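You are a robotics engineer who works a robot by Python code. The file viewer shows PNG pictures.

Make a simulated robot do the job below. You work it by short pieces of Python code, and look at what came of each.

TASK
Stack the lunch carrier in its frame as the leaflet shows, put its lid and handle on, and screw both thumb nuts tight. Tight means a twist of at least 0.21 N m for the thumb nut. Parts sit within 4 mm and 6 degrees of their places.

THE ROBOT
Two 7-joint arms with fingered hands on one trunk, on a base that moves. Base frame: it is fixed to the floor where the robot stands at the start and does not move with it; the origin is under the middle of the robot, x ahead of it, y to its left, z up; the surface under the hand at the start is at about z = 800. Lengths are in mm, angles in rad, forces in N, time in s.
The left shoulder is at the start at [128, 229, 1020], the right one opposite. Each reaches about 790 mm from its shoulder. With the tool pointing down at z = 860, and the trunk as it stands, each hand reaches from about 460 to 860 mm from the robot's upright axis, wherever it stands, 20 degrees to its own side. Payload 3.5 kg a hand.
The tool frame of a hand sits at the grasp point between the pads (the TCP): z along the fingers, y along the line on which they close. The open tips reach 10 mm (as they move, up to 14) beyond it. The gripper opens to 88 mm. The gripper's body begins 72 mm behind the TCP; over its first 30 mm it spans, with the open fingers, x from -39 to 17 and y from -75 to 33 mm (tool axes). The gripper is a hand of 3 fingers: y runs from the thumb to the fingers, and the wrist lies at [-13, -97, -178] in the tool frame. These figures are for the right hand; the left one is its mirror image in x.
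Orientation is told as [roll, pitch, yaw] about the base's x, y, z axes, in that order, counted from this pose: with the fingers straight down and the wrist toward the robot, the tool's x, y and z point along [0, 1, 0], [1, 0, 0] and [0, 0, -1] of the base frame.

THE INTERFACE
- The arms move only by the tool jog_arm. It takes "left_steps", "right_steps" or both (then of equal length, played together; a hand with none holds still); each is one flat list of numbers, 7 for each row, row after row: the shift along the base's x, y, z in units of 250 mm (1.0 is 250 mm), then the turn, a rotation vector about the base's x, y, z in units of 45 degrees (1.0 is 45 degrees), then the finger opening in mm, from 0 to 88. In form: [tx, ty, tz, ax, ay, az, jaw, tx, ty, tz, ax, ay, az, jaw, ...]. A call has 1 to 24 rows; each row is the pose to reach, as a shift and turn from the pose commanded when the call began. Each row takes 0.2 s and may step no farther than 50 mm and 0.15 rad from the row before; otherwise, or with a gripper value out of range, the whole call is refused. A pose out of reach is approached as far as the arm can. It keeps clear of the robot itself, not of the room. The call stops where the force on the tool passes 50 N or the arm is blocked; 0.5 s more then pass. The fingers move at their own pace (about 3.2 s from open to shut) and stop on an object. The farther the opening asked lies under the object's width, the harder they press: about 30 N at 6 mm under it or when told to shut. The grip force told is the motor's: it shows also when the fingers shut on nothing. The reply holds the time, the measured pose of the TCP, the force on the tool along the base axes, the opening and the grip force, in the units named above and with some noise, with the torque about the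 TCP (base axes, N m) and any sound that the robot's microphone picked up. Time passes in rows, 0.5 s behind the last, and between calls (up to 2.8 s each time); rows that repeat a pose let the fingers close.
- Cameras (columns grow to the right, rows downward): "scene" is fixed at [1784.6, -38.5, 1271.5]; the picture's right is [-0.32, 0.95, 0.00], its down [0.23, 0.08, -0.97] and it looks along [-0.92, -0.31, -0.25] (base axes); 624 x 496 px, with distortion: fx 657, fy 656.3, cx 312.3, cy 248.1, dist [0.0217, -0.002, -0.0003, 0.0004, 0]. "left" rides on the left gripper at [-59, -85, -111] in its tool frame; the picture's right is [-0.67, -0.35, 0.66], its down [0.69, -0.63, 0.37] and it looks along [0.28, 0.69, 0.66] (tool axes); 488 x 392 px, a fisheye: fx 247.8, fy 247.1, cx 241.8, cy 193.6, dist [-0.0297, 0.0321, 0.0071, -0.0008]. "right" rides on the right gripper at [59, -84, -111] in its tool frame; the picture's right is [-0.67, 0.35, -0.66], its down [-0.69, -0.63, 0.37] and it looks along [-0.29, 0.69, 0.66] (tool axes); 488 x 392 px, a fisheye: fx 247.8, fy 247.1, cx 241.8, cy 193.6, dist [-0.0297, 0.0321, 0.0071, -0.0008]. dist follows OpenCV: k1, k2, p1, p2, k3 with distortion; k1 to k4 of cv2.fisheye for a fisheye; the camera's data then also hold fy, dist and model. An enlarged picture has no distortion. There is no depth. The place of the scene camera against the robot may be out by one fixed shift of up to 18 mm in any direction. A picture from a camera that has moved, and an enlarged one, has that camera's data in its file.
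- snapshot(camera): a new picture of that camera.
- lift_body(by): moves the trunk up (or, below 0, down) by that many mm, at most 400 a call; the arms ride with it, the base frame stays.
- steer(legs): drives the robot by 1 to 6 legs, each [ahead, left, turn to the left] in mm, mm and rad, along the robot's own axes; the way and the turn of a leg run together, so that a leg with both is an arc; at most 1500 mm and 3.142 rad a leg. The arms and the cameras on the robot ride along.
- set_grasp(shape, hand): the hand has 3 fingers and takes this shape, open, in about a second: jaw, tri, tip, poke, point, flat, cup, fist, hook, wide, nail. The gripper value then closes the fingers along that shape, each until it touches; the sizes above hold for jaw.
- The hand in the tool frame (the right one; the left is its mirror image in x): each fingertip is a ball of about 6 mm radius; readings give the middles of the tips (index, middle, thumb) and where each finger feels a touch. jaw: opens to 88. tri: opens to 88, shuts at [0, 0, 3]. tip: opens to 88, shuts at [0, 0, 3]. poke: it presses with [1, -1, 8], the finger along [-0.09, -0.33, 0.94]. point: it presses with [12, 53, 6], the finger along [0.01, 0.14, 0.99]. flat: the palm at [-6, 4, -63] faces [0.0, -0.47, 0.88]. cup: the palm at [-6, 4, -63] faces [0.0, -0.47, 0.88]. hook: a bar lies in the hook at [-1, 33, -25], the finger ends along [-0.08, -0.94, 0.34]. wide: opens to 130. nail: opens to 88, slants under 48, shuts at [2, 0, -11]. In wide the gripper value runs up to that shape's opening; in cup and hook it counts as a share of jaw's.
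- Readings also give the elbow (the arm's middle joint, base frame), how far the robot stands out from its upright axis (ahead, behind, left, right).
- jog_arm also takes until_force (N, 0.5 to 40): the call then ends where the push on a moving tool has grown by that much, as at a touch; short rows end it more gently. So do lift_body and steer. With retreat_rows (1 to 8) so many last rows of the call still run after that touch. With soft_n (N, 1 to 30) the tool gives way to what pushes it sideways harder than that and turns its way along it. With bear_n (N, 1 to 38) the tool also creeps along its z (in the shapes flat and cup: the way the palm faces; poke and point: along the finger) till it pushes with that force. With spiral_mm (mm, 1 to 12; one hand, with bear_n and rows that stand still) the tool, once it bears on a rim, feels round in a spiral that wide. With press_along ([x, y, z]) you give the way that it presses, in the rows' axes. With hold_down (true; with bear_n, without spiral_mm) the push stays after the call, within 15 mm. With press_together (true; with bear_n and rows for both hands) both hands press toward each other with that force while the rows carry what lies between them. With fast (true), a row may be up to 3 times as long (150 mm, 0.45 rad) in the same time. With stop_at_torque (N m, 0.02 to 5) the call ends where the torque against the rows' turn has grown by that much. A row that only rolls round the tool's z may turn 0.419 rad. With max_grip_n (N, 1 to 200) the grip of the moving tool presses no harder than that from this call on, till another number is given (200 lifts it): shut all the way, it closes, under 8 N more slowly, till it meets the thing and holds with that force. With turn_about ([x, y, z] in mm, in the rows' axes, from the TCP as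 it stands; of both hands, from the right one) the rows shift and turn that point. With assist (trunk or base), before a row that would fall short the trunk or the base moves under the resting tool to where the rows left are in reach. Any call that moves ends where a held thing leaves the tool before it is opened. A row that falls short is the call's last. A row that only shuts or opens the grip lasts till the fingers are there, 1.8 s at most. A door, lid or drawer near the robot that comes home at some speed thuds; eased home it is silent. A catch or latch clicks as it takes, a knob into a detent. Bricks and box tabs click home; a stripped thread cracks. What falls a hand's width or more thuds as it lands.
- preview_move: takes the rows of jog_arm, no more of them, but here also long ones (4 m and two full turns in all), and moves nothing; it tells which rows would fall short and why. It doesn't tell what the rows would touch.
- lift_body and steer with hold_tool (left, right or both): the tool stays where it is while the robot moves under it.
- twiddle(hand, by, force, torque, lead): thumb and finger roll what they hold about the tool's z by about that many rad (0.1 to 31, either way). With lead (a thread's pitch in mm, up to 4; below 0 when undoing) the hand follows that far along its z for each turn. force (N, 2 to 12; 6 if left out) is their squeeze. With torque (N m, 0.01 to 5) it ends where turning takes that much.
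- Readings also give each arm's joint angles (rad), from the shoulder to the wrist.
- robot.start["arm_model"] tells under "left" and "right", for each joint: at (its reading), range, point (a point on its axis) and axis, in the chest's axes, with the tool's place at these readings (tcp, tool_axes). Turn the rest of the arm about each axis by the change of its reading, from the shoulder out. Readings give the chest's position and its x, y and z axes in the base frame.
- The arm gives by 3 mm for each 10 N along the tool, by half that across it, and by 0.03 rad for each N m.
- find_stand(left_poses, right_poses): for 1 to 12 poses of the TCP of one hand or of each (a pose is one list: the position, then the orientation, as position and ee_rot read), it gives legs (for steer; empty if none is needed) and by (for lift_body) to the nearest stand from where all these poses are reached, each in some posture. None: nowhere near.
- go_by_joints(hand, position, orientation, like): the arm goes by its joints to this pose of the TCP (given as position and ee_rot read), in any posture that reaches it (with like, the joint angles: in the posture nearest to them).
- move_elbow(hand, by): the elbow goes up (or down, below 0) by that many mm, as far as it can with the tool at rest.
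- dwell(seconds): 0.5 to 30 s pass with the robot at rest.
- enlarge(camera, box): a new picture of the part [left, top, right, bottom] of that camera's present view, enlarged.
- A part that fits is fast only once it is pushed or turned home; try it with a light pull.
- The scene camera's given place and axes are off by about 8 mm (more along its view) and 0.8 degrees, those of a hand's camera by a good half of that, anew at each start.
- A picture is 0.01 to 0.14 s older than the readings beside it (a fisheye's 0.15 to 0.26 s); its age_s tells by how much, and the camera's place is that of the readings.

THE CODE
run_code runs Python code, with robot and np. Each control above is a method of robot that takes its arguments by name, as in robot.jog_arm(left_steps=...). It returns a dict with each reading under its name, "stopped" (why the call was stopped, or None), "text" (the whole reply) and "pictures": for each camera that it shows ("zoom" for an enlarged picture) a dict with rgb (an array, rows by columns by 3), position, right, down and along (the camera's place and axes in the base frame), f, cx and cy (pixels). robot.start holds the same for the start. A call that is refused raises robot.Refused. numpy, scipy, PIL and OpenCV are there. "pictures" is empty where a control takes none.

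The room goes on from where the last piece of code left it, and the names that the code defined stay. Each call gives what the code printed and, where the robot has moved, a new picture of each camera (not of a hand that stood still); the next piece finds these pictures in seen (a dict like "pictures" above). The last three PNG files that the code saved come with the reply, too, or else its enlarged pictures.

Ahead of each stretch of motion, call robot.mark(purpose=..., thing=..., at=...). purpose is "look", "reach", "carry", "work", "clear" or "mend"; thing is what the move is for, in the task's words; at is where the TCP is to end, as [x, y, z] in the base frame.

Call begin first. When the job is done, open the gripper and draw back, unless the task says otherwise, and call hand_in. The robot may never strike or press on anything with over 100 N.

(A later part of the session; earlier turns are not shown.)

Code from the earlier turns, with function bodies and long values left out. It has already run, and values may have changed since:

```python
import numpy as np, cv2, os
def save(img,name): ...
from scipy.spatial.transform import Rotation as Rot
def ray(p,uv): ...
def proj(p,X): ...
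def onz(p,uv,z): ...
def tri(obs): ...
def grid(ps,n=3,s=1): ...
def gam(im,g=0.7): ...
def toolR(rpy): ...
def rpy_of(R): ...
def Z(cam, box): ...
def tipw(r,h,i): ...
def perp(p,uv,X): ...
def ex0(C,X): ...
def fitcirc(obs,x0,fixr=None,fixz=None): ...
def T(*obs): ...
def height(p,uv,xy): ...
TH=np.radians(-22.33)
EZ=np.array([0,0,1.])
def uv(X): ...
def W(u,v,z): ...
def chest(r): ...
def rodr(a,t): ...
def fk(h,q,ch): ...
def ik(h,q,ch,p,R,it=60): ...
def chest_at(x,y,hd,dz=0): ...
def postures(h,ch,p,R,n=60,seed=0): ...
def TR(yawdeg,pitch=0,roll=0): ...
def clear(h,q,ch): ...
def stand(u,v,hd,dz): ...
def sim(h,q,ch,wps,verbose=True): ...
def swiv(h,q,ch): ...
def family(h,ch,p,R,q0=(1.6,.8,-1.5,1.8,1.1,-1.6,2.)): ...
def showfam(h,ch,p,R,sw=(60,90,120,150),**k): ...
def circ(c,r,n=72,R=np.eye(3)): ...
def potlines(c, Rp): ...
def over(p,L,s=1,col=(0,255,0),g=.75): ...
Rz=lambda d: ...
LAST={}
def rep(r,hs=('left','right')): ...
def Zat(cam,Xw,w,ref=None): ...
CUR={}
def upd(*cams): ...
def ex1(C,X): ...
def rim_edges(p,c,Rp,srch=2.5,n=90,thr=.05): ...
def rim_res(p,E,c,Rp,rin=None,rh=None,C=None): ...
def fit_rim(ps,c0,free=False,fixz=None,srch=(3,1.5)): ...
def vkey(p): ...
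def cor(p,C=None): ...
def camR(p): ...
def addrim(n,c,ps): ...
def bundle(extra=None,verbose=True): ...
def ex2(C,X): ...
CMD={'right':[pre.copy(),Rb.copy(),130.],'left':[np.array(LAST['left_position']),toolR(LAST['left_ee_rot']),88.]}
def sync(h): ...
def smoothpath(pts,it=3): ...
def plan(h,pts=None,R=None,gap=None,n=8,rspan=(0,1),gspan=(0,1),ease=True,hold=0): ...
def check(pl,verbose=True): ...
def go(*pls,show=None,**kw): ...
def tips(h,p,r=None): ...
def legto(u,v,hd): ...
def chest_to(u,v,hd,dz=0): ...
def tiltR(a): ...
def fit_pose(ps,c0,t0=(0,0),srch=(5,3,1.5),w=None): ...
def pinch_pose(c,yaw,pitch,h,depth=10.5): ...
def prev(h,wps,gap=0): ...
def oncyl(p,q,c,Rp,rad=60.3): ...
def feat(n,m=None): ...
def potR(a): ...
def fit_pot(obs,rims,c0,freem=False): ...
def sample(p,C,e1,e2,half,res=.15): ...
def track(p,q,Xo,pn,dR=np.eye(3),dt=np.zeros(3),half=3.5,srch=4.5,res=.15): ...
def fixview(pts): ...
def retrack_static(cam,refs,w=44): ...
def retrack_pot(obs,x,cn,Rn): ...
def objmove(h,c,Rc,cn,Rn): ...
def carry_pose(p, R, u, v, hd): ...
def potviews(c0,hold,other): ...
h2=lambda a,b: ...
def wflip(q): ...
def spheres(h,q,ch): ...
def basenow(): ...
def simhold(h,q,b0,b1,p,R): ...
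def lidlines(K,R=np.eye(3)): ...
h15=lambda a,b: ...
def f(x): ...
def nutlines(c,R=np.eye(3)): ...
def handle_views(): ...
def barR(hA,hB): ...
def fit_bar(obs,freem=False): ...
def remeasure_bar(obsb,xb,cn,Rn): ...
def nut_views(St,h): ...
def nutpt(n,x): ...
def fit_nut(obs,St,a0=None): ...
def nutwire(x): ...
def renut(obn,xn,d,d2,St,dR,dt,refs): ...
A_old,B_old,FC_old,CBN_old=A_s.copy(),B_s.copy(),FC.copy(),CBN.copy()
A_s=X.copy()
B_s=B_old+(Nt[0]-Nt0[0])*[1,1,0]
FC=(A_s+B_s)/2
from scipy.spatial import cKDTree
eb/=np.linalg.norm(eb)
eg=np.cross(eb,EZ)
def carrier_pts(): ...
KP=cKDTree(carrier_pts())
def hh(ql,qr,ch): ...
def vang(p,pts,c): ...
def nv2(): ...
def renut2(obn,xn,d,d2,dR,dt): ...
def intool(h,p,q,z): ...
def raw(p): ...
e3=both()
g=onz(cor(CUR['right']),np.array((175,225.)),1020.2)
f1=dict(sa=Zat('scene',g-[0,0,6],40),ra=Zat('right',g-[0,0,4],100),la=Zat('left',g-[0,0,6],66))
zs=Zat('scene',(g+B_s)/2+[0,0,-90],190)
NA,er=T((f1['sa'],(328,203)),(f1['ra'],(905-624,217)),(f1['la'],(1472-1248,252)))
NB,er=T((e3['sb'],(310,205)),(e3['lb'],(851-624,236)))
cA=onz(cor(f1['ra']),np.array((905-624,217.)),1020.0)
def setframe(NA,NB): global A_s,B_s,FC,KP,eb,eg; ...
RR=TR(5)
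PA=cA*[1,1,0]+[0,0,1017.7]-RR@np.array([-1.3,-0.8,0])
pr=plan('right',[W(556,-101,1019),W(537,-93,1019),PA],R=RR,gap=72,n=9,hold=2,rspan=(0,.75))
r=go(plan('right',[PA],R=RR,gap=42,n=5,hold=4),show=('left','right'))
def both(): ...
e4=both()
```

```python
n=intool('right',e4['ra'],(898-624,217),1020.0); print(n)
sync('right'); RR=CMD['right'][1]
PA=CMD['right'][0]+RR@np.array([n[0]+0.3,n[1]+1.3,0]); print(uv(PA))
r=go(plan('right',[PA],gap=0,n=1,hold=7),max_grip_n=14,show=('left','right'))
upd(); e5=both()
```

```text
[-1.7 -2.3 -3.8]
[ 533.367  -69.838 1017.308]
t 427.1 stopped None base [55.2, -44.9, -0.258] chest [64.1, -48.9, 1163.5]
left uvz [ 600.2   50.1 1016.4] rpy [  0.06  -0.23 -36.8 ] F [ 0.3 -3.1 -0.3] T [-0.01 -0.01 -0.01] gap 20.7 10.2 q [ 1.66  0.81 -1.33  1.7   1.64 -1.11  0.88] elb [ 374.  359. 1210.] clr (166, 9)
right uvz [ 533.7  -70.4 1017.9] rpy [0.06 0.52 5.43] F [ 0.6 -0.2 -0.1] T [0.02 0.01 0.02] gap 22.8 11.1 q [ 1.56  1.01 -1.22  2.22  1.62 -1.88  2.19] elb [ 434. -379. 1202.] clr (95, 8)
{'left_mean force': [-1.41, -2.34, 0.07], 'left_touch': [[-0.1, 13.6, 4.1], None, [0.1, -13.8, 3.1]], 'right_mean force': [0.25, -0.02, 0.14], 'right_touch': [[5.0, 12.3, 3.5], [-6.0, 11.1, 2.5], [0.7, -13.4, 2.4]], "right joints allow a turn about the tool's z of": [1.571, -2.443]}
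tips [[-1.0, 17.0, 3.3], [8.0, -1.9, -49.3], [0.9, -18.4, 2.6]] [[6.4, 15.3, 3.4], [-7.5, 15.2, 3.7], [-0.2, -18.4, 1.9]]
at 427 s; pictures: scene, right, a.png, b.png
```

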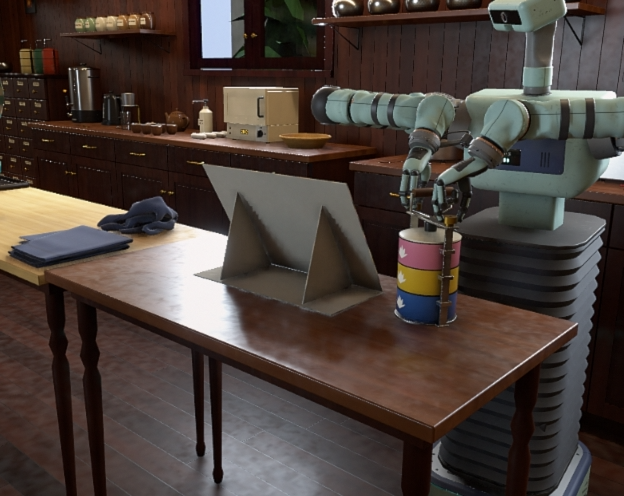

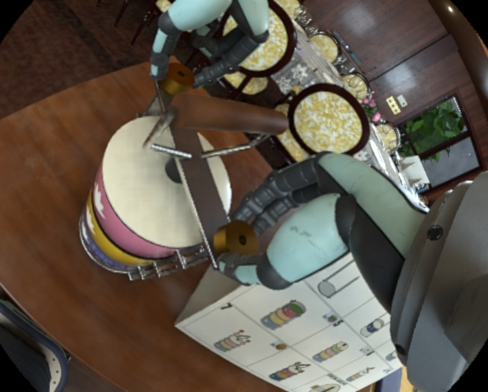

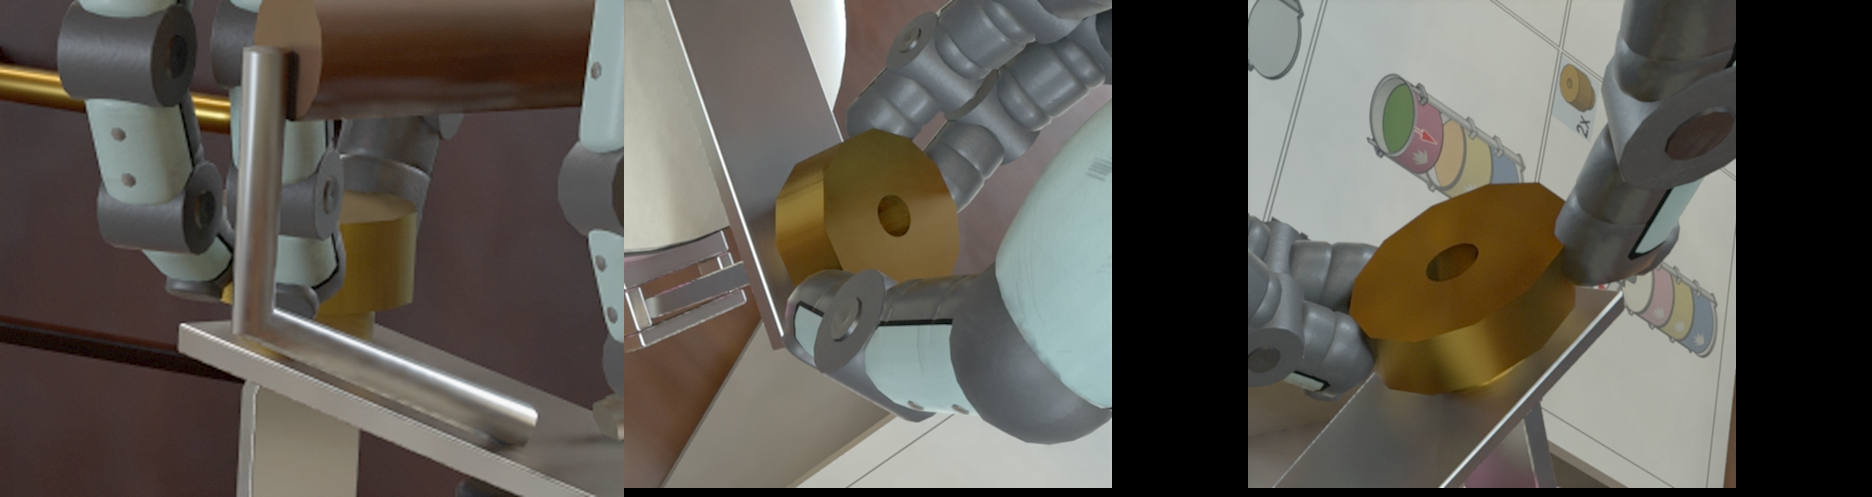

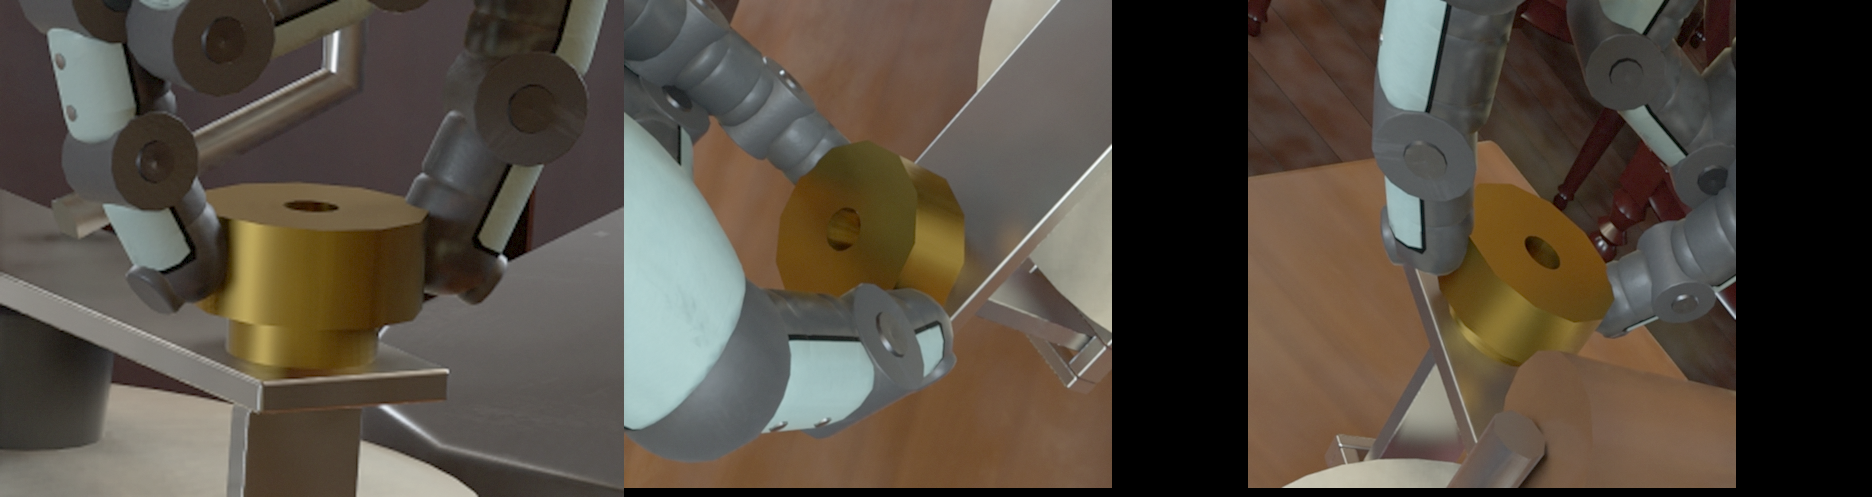

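```python
nl=intool('left',e5['lb'],(844-624,229),1020.0); print(nl)
sync('left'); cB=CMD['left'][0]+CMD['left'][1]@nl; print(uv(cB))
RL=TR(-29); PL=cB*[1,1,0]+[0,0,1018.0]-RL@np.array([0.3,-1.5,0])
robot.mark(purpose='mend',thing='left thumb nut, three-finger grip',at=PL.tolist())
r=rep(robot.set_grasp(shape='tri',hand='left'),['left'])
CMD['left'][2]=38
r=go(plan('left',[PL],R=RL,gap=38,n=4,hold=5),show=('left','right'))
upd(); e6=both()
```

```text
[-1.7 -1.8 -1.5]
[ 597.711   49.807 1017.891]
t 428.0 stopped None base [55.2, -44.8, -0.258] chest [64.2, -48.3, 1163.2]
left uvz [ 599.2   49.6 1018. ] rpy [ -0.06  -0.29 -36.68] F [-0.   0.9  0.6] T [0.02 0.01 0.  ] gap 77.5 0.1 q [ 1.66  0.81 -1.33  1.7   1.63 -1.11  0.88] elb [ 374.  359. 1210.] clr (167, 9)
{'right_touch': [[6.3, 12.0, 2.8], [-5.8, 11.9, 2.5], [1.5, -13.7, 2.2]]}
t 430.0 stopped None base [55.2, -44.9, -0.258] chest [64.5, -49.0, 1161.7]
left uvz [ 596.8   48.6 1019.5] rpy [ -0.23  -0.11 -29.06] F [0.2 0.3 0.2] T [-0.03  0.01 -0.03] gap 38.2 0.2 q [ 1.7   0.8  -1.36  1.73  1.57 -1.16  1.11] elb [ 374.  355. 1220.] clr (169, 9)
right uvz [ 534.   -69.1 1017.7] rpy [0.11 0.4  5.31] F [0.6 0.1 0.7] T [ 0.01 -0.01 -0.01] gap 20.1 14.1 q [ 1.56  1.01 -1.22  2.22  1.62 -1.88  2.2 ] elb [ 436. -381. 1204.] clr (95, 6)
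{'left_mean force': [0.17, -0.1, -0.25], 'right_mean force': [0.03, 0.07, 0.16], 'right_touch': [[6.2, 11.6, 2.9], [-4.2, 11.0, 3.8], [0.2, -15.5, 2.4]], "left joints allow a turn about the tool's z of": [1.92, -1.92]}
tips [[-6.3, 24.4, 3.3], [6.9, 24.8, 4.2], [0.1, -25.4, 2.0]] [[6.4, 15.3, 3.4], [-6.8, 14.2, 3.6], [1.3, -17.6, 2.4]]
at 430 s; pictures: scene, left, a.png, b.png
```

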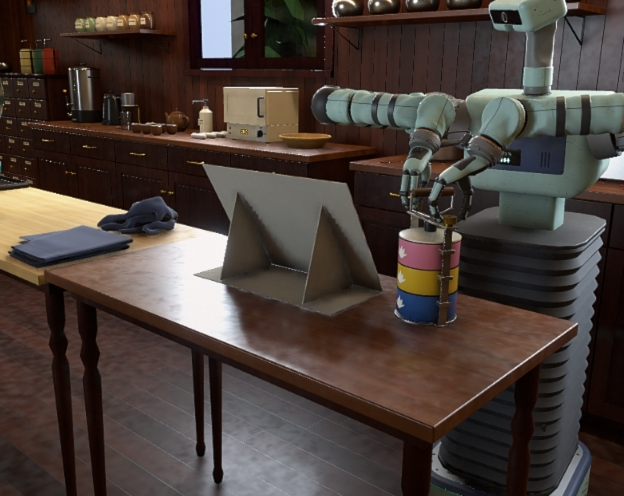

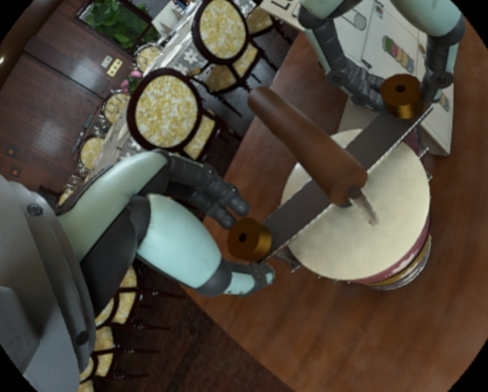

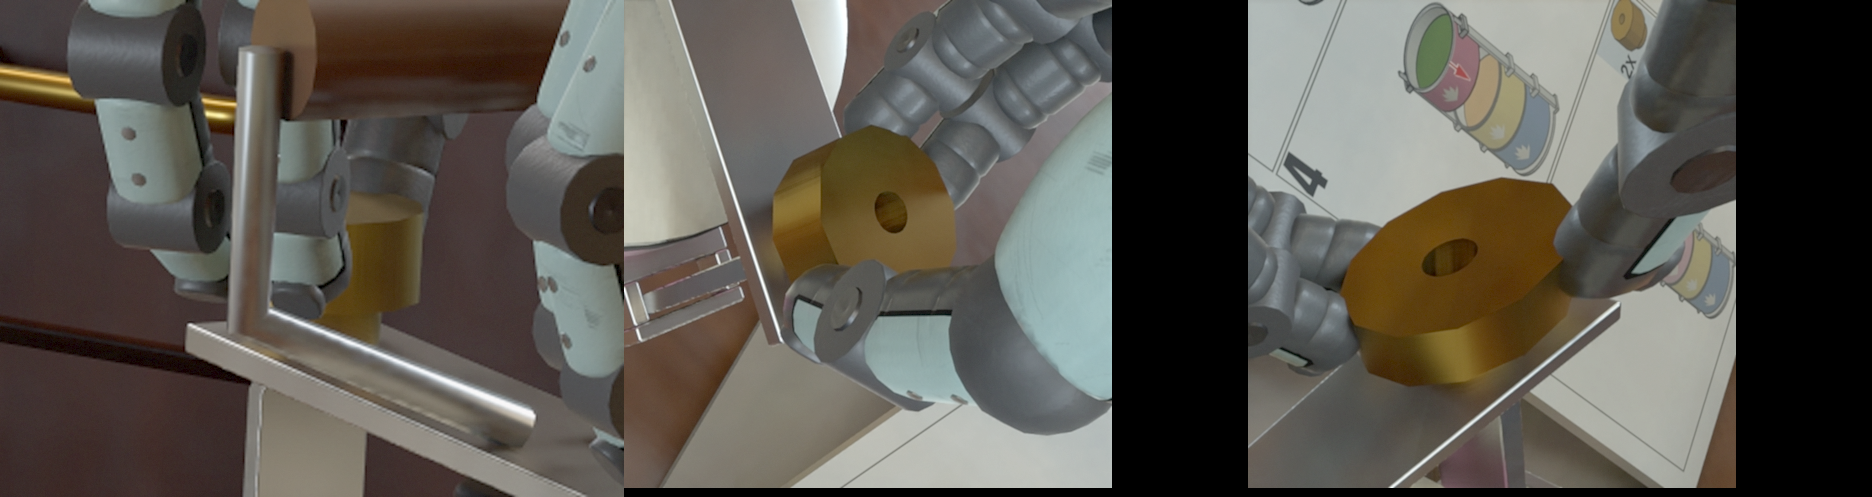

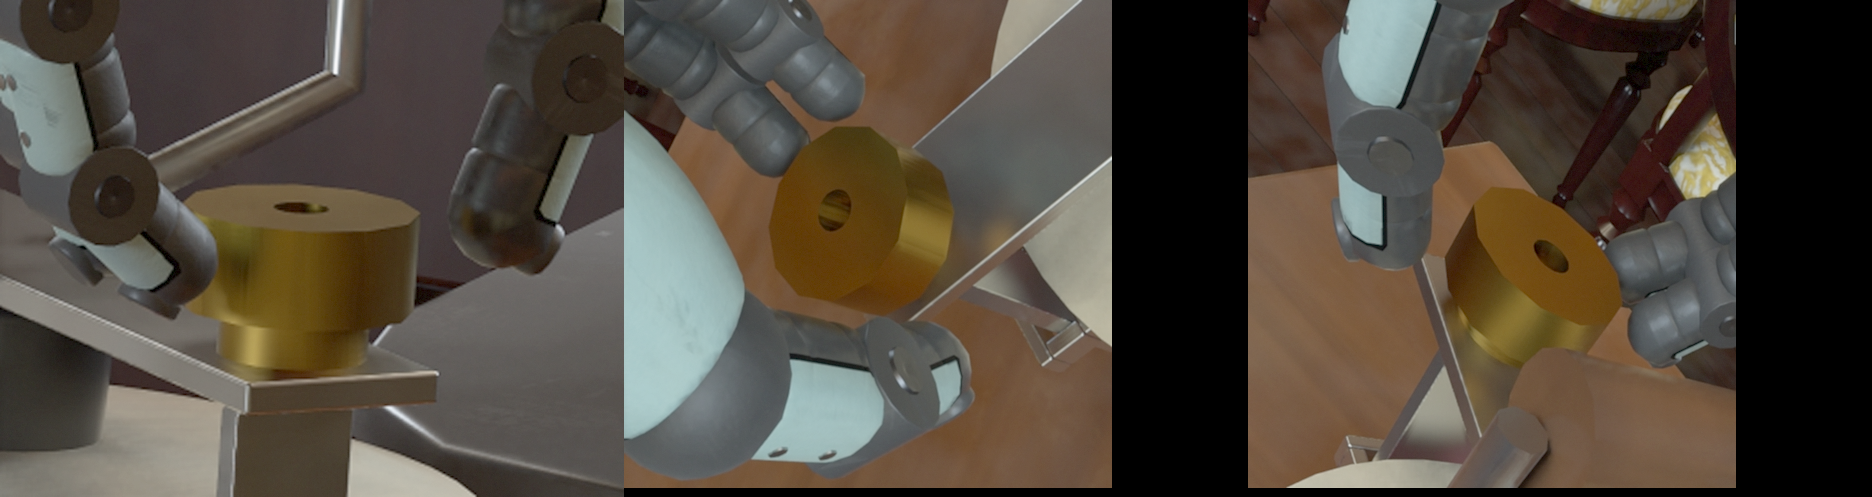

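```python
nl=intool('left',e6['lb'],(835-624,210),1020.0); print(nl)
sync('left'); RL=CMD['left'][1]
PL=CMD['left'][0]+RL@np.array([nl[0]+0.3,nl[1]+1.8,0])+[0,0,-1.8]; print(uv(PL))
r=go(plan('left',[PL],gap=0,n=1,hold=8),max_grip_n=14,show=('left','right'))
upd(); e7=both()
```

```text
[0.3 2.1 0.9]
[ 600.492   47.219 1017.705]
t 431.9 stopped None base [55.2, -44.9, -0.258] chest [64.7, -49.1, 1161.7]
left uvz [ 601.8   47.1 1016.8] rpy [ -0.23  -0.11 -29.06] F [1.3 0.2 0.7] T [-0.02 -0.05  0.  ] gap 17.9 14.2 q [ 1.7   0.79 -1.36  1.71  1.57 -1.16  1.1 ] elb [ 374.  356. 1215.] clr (167, 9)
right uvz [ 534.   -69.1 1017.7] rpy [0.11 0.4  5.31] F [-0.6  0.7 -0.3] T [ 0.02 -0.03 -0.01] gap 20.2 14.1 q [ 1.56  1.01 -1.22  2.22  1.62 -1.88  2.2 ] elb [ 436. -381. 1204.] clr (94, 6)
{'left_mean force': [0.51, -0.45, -0.05], 'left_touch': [[-6.2, 10.2, 3.7], [6.9, 10.3, 4.1], [0.3, -15.8, 2.0]], 'right_mean force': [-0.56, 0.32, 0.0], 'right_touch': [[5.8, 12.1, 2.2], [-5.0, 10.6, 4.1], [0.6, -15.6, 2.4]], "left joints allow a turn about the tool's z of": [1.92, -1.92]}
tips [[-6.6, 14.3, 3.4], [7.8, 12.6, 4.6], [1.0, -20.4, 1.5]] [[6.4, 15.3, 3.4], [-6.8, 14.2, 3.6], [1.3, -17.6, 2.4]]
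at 432 s; pictures: scene, left, a.png, b.png
```

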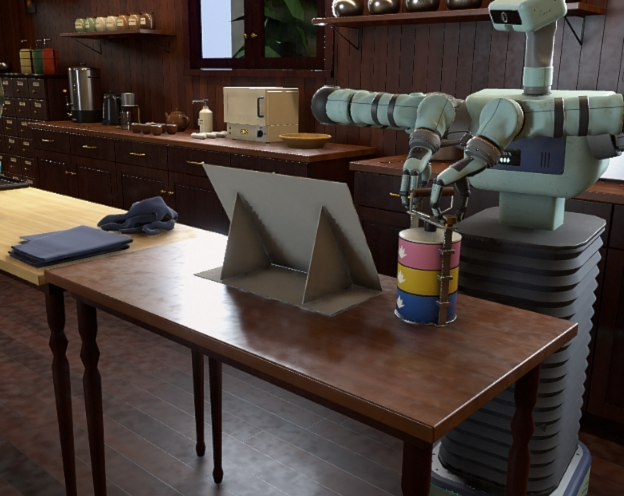

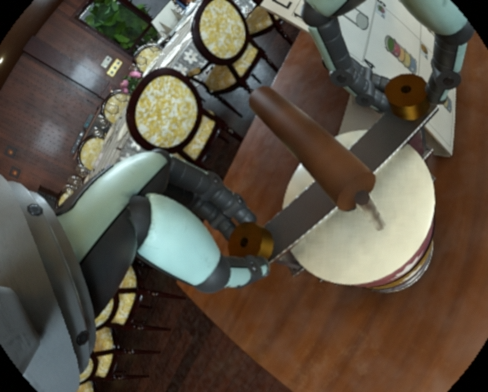

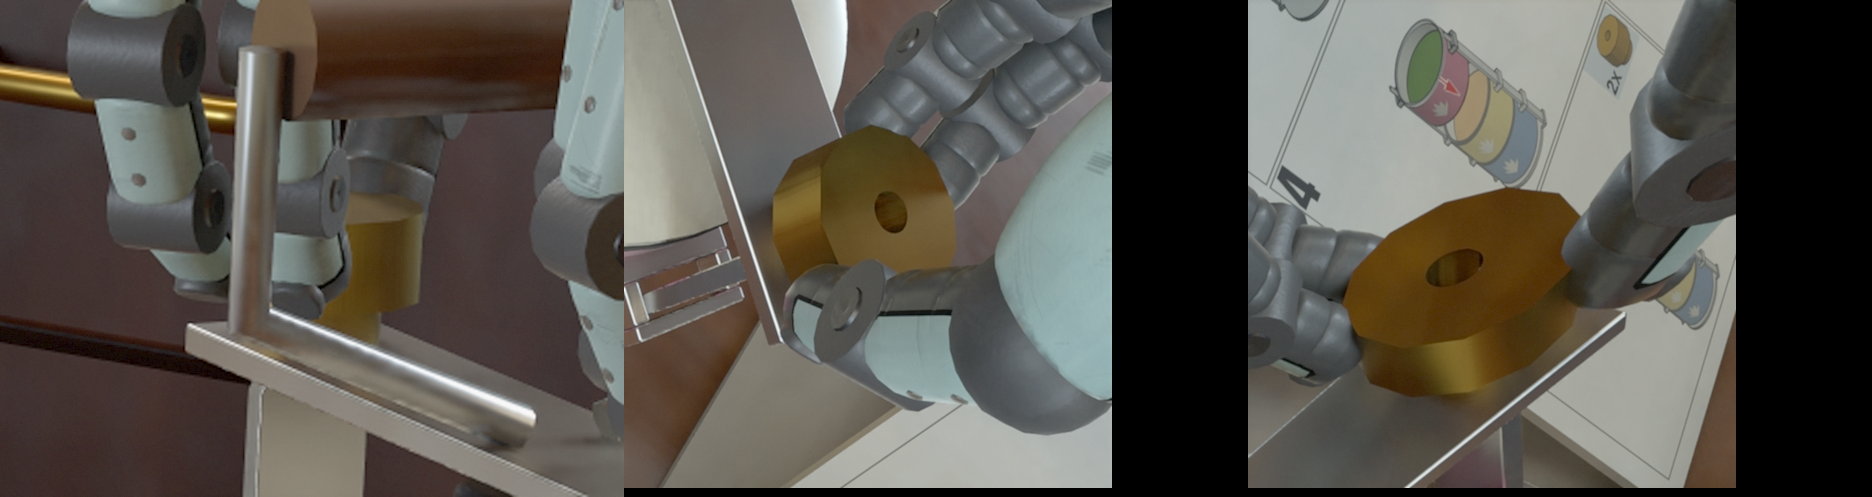

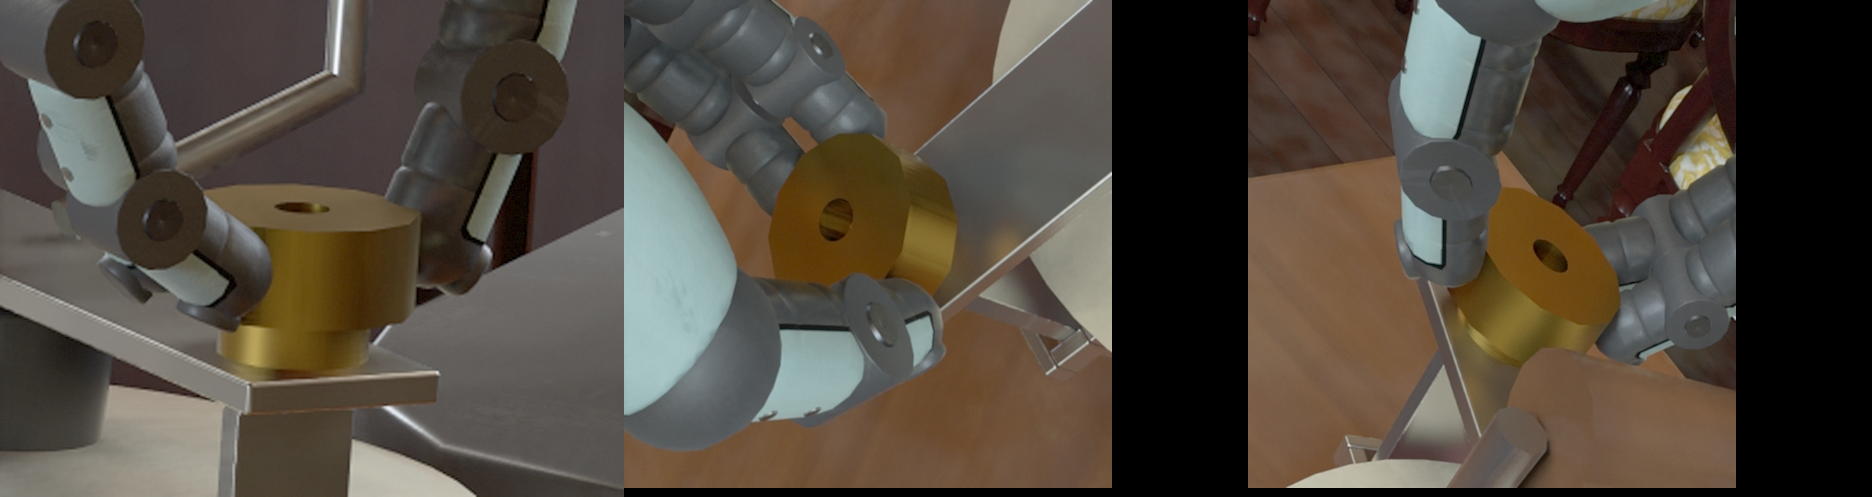

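```python
def nutc(h): return np.array(LAST[h+'_position'])+toolR(LAST[h+'_ee_rot'])@np.array([0.3,-2.2,0])
def swing(deg,n=6,off=25,dz=0.,yl=0,yr=0,hold=2):
    a,b=nutc('right'),nutc('left'); e=(b-a)*[1,1,0]; e/=np.linalg.norm(e); c=(a+b)/2+off*e
    out=[]
    for h,x,y in(('left',b,yl),('right',a,yr)):
        pts=[CMD[h][0]+(Rot.from_rotvec([0,0,np.radians(deg*s)]).apply((x-c)*[1,1,0])-(x-c)*[1,1,0])+[0,0,dz*s] for s in(.5,1)]
        out.append(plan(h,pts,R=Rot.from_rotvec([0,0,np.radians(y)]).as_matrix()@CMD[h][1],n=n,hold=hold))
    return out
pl,pr=swing(12)
check(pl); check(pr)
robot.mark(purpose='mend',thing='lunch carrier, turned back by its thumb nuts',at=swing(24)[1]['end'][0].tolist())
r=go(pl,pr)
setframe(nutc('right'),nutc('left'))
upd(); e8=both()
```

```text
left step 1.8 0.0 clear [166   6] err 0.000 [ 1.69  0.81 -1.37  1.74  1.57 -1.16  1.12] | every row is in reach
right step 3.9 0.0 clear [76  6] err 0.000 [ 1.52  1.03 -1.19  2.17  1.59 -1.83  2.09] | every row is in reach
t 433.9 stopped None base [55.2, -44.9, -0.258] chest [64.5, -49.1, 1161.7]
left uvz [ 594.7   50.  1017.7] rpy [ -0.23  -0.23 -29.01] F [ 4.6 -0.6  1. ] T [-0.05 -0.07  0.1 ] gap 17.8 13.9 q [ 1.7   0.81 -1.37  1.75  1.56 -1.16  1.12] elb [ 372.  360. 1218.] clr (171, 7)
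right uvz [ 549.7  -78.1 1017.4] rpy [0.17 0.52 5.66] F [-5.   0.4  0.2] T [-0.02  0.    0.13] gap 20.0 14.1 q [ 1.53  1.03 -1.2   2.18  1.6  -1.84  2.1 ] elb [ 432. -384. 1198.] clr (80, 8)
{'left_mean force': [3.71, -1.87, 0.4], 'left_touch': [[-4.9, 11.0, 4.0], [7.6, 10.3, 4.0], [-1.1, -15.2, 2.3]], 'right_mean force': [-3.5, 2.03, 0.05], 'right_touch': [[6.2, 11.0, 2.7], [-5.8, 11.3, 3.6], [-1.4, -15.2, 2.4]], "left joints allow a turn about the tool's z of": [1.92, -1.92], "right joints allow a turn about the tool's z of": [1.571, -2.443]}
A [ 547.5  -78.  1014.4] B [ 592.9   51.3 1014.6] span 137.1 heading -19.4 moved 29.7
tips [[-6.9, 14.6, 3.8], [7.8, 12.6, 4.6], [-1.7, -18.8, 1.9]] [[8.1, 14.6, 3.4], [-6.8, 14.2, 3.6], [-2.1, -18.7, 2.3]]
at 434 s; pictures: scene, right, left, a.png, b.png
```

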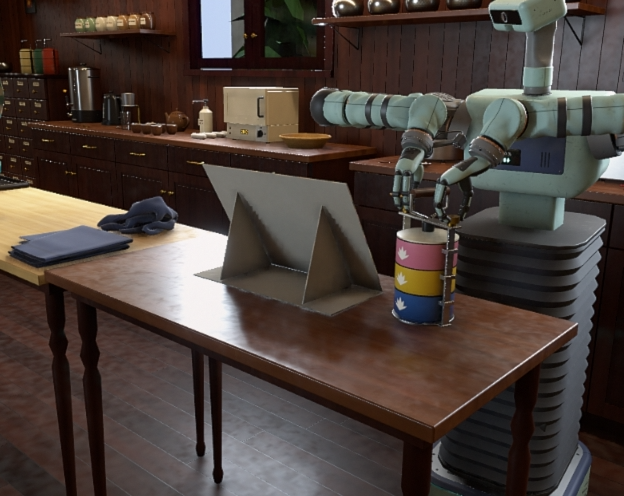

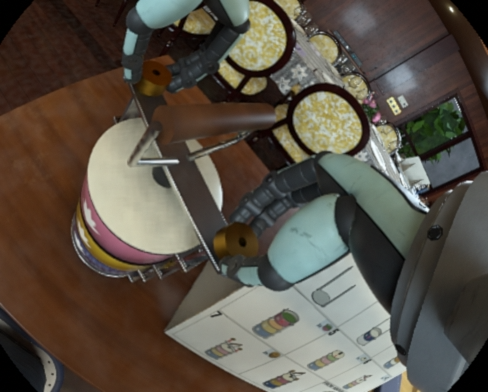

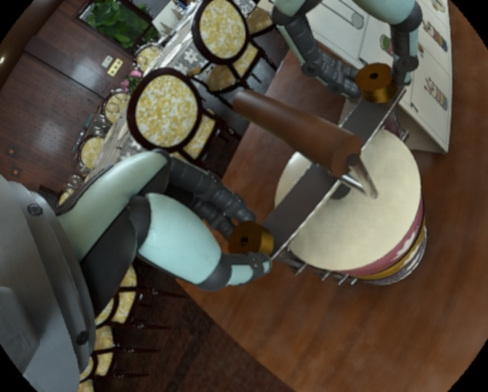

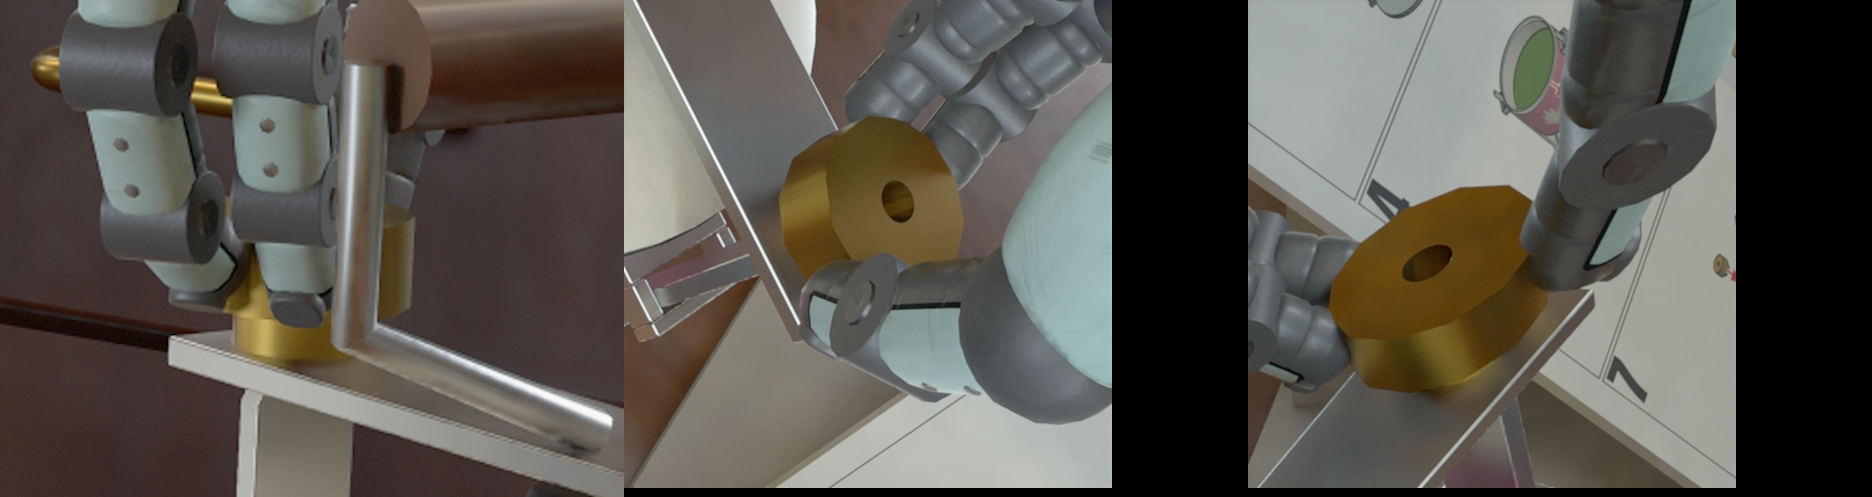

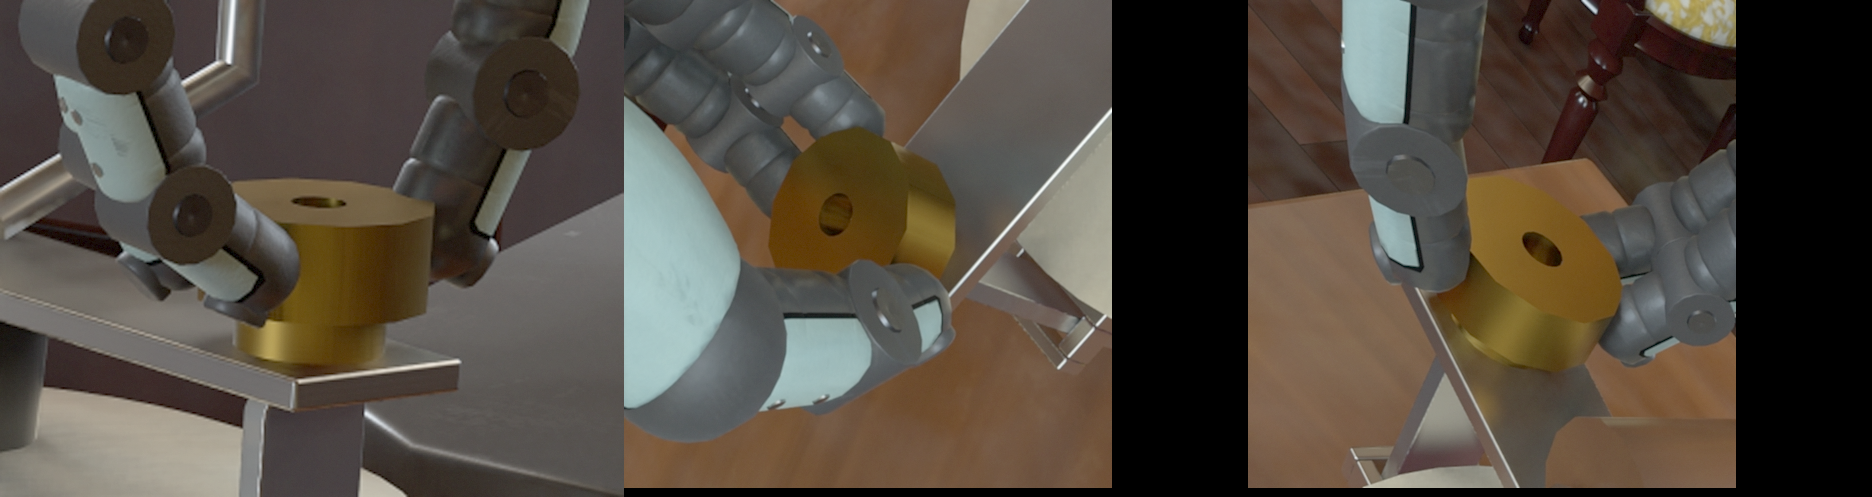

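```python
def torq(n=12):
    o={h:[] for h in('left','right')}
    for i in range(n):
        s=robot.snapshot(camera='scene')
        if 'left_ft_torque' not in s: print(list(s)); return
        for h in o:
            d=-toolR(s[h+'_ee_rot'])@np.array([0.3,-2.2,0])/1000
            o[h].append(s[h+'_ft_torque'][2]+np.cross(d,s[h+'_ft_force'])[2])
    for h in o: print(h,'Tz mean %.3f sd %.3f'%(np.mean(o[h]),np.std(o[h])),'t',s.get('time_s'))
torq()
```

```text
['stopped', 'text', 'taken', 'pictures']
at 434 s; pictures: none, as the robot has not moved
```

```python
def nutang(p,q,z=1020.0,rng=None):
    # angle (mod 30, table frame) of the top face's corners, by edge strength along a 12-gon
    pc=cor(p); c=onz(pc,np.array(q,float),z); im=cv2.GaussianBlur(np.sqrt(p['rgb'].astype(np.float32)),(0,0),1.0)
    from scipy.ndimage import map_coordinates
    def score(x):
        a=np.radians(x[0]+30*np.arange(13))+TH; V=np.c_[np.cos(a),np.sin(a),0*a]
        s=np.linspace(.05,.95,10)[:,None,None]; P=(V[:-1]*(1-s)+V[1:]*s).reshape(-1,3); cc=c+[x[1],x[2],0]
        u1=proj(pc,cc+P*(x[3]-.2)); u2=proj(pc,cc+P*(x[3]+.2))
        d=np.stack([map_coordinates(im[...,k],u1[:,::-1].T,order=1)-map_coordinates(im[...,k],u2[:,::-1].T,order=1) for k in range(3)],1)
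        return -np.sqrt(np.linalg.norm(d,axis=1)).sum()
    from scipy.optimize import minimize
    best=min((minimize(score,[a,0,0,14.],method='Nelder-Mead',options=dict(initial_simplex=np.array([a,0,0,14.])+np.vstack([np.zeros(4),np.diag([3,.3,.3,.3])]))) for a in range(0,30,5)),key=lambda s:s.fun)
    x=best.x; a=np.radians(x[0]+30*np.arange(13))+TH
    return x[0]%30,c+[x[1],x[2],0]+x[3]*np.c_[np.cos(a),np.sin(a),0*a]
def barang(pA,qA,pB,qB):
    d=uv(onz(cor(pB),np.array(qB,float),1020.)-onz(cor(pA),np.array(qA,float),1020.)); return np.degrees(np.arctan2(d[1],d[0]))-90
def angles(e,ra,rb,lb,la):
    ra=(ra[0]-624,ra[1]); lb=(lb[0]-624,lb[1]); rb=(rb[0]-1248,rb[1]); la=(la[0]-1248,la[1])
    br=barang(e['ra'],ra,e['rb'],rb); bl=barang(e['la'],la,e['lb'],lb); ims=[]; o={}
    for k,q,b in(('ra',ra,br),('la',la,bl),('lb',lb,bl),('rb',rb,br)):
        a,w=nutang(e[k],q); o[k]=round(float((a-b)%30),1); ims.append(over(e[k],[w],g=.6))
    print('bar %.1f %.1f'%(br,bl),o); return ims
i1=angles(e7,(891,212),(1551,256),(836,220),(1454,268))
i2=angles(e8,(898,201),(1542,249),(836,215),(1427,263))
save(grid(i1[:3]+i2[:3]),'a.png')
```

```text
bar -30.1 -29.9 {'ra': 20.3, 'la': 19.3, 'lb': 3.8, 'rb': 2.8}
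bar -19.2 -19.2 {'ra': 17.8, 'la': 20.0, 'lb': 3.8, 'rb': 1.3}
at 434 s; pictures: a.png
```

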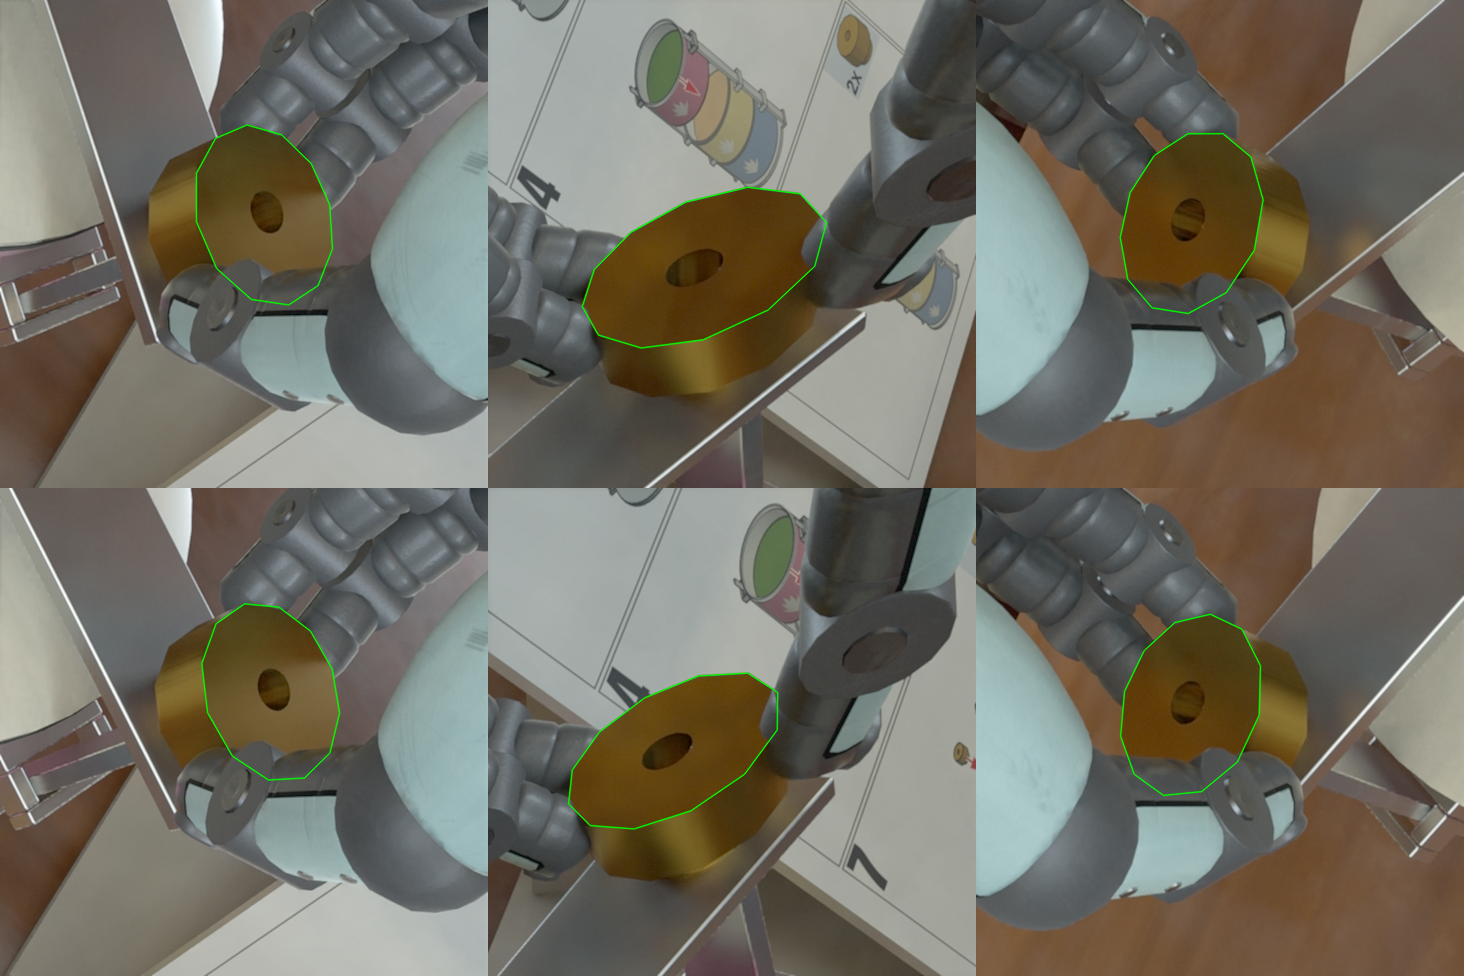

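```python
def tz(r):
    return {h:round(float(r[h+'_ft_torque'][2]+np.cross(-toolR(r[h+'_ee_rot'])@np.array([0.3,-2.2,0])/1000,r[h+'_ft_force'])[2]),3) for h in('left','right')}
pl,pr=swing(12,n=7,hold=3)
r=go(pl,pr,max_grip_n=20); print(tz(r))
setframe(nutc('right'),nutc('left'))
upd(); e9=both()
```

```text
t 436.0 stopped None base [55.2, -44.9, -0.258] chest [64.6, -49.4, 1162.4]
left uvz [ 587.    53.5 1018.1] rpy [ -0.11  -0.17 -28.89] F [4.4 0.4 0.7] T [ 0.01 -0.03  0.11] gap 17.1 19.8 q [ 1.7   0.83 -1.37  1.79  1.55 -1.17  1.15] elb [ 367.  366. 1220.] clr (174, 7)
right uvz [ 571.7  -83.9 1017.4] rpy [0.17 0.52 5.71] F [-5.  -2.5 -0.2] T [0.01 0.03 0.15] gap 18.2 19.9 q [ 1.51  1.04 -1.18  2.12  1.57 -1.8   2.01] elb [ 432. -388. 1196.] clr (65, 8)
{'left_mean force': [3.89, -1.02, -0.2], 'left_touch': [[-5.2, 11.5, 4.1], [6.3, 11.3, 3.8], [0.7, -14.1, 2.2]], 'right_mean force': [-5.13, -0.6, -0.02], 'right_touch': [[7.0, 11.0, 3.2], [-4.7, 9.9, 3.0], [0.8, -15.9, 2.4]], "left joints allow a turn about the tool's z of": [1.92, -1.92], "right joints allow a turn about the tool's z of": [1.571, -2.443]}
{'left': 0.117, 'right': 0.144}
A [ 569.5  -83.8 1014.4] B [ 585.2   54.9 1014.6] span 139.5 heading -6.5 moved 24.1
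tips [[-7.0, 13.9, 3.4], [9.7, 12.1, 3.1], [-0.5, -17.3, 2.6]] [[8.1, 14.6, 3.4], [-7.2, 13.2, 2.4], [0.2, -19.5, 2.2]]
at 436 s; pictures: scene, right, left, a.png, b.png
```

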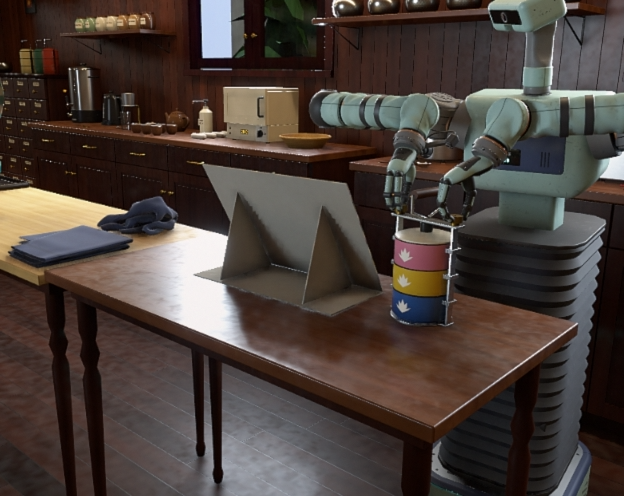

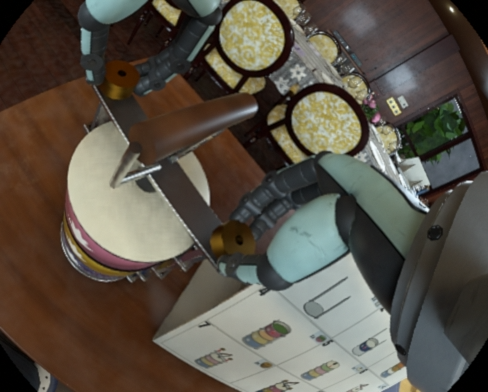

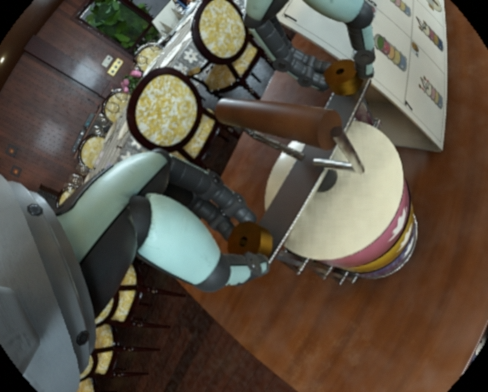

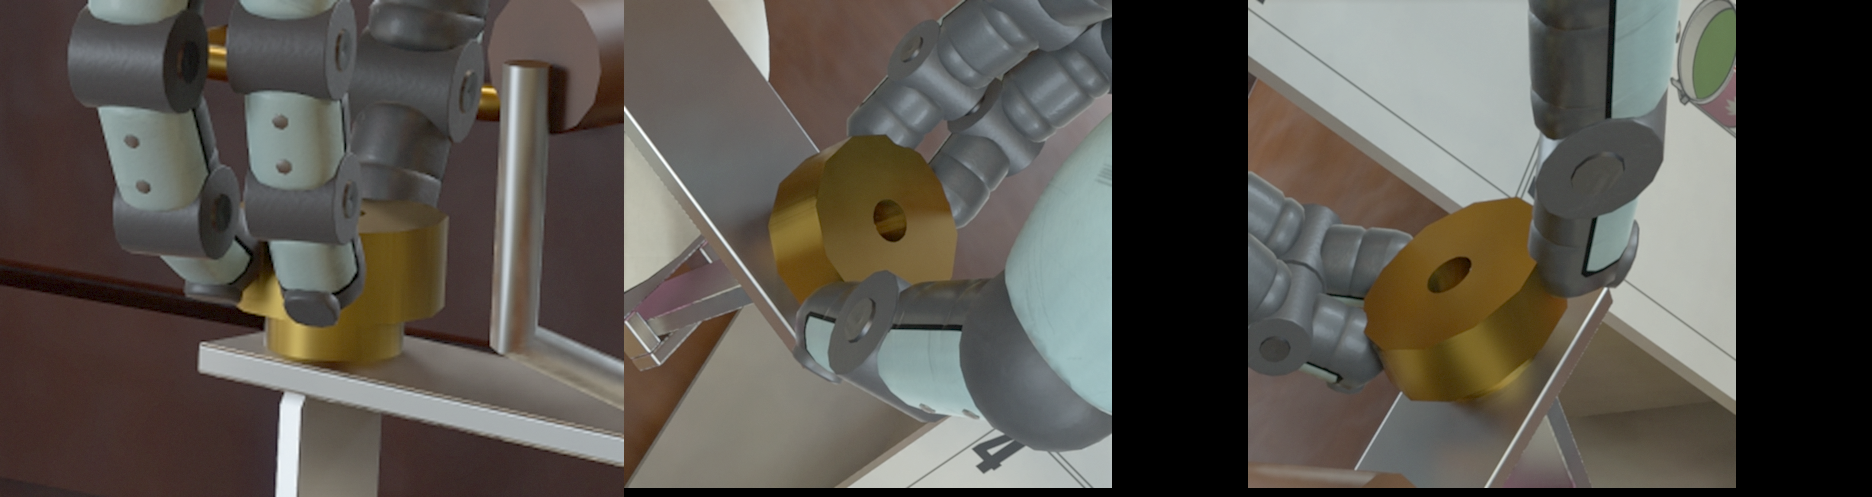

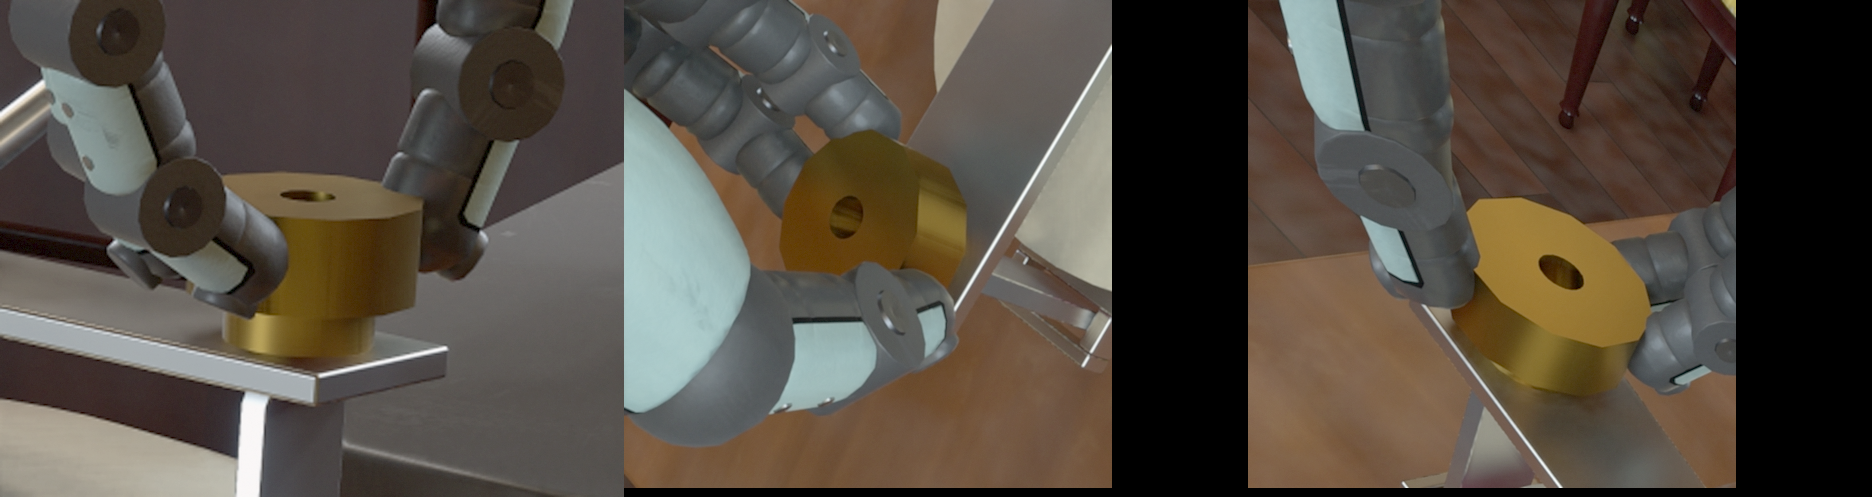

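```python
i3=angles(e9,(890,220),(1561,272),(847,217),(1449,274))
save(grid(i2[:3]+i3[:3]),'a.png')
```

```text
bar -7.6 -7.3 {'ra': 13.4, 'la': 13.8, 'lb': 20.7, 'rb': 19.4}
at 436 s; pictures: a.png
```

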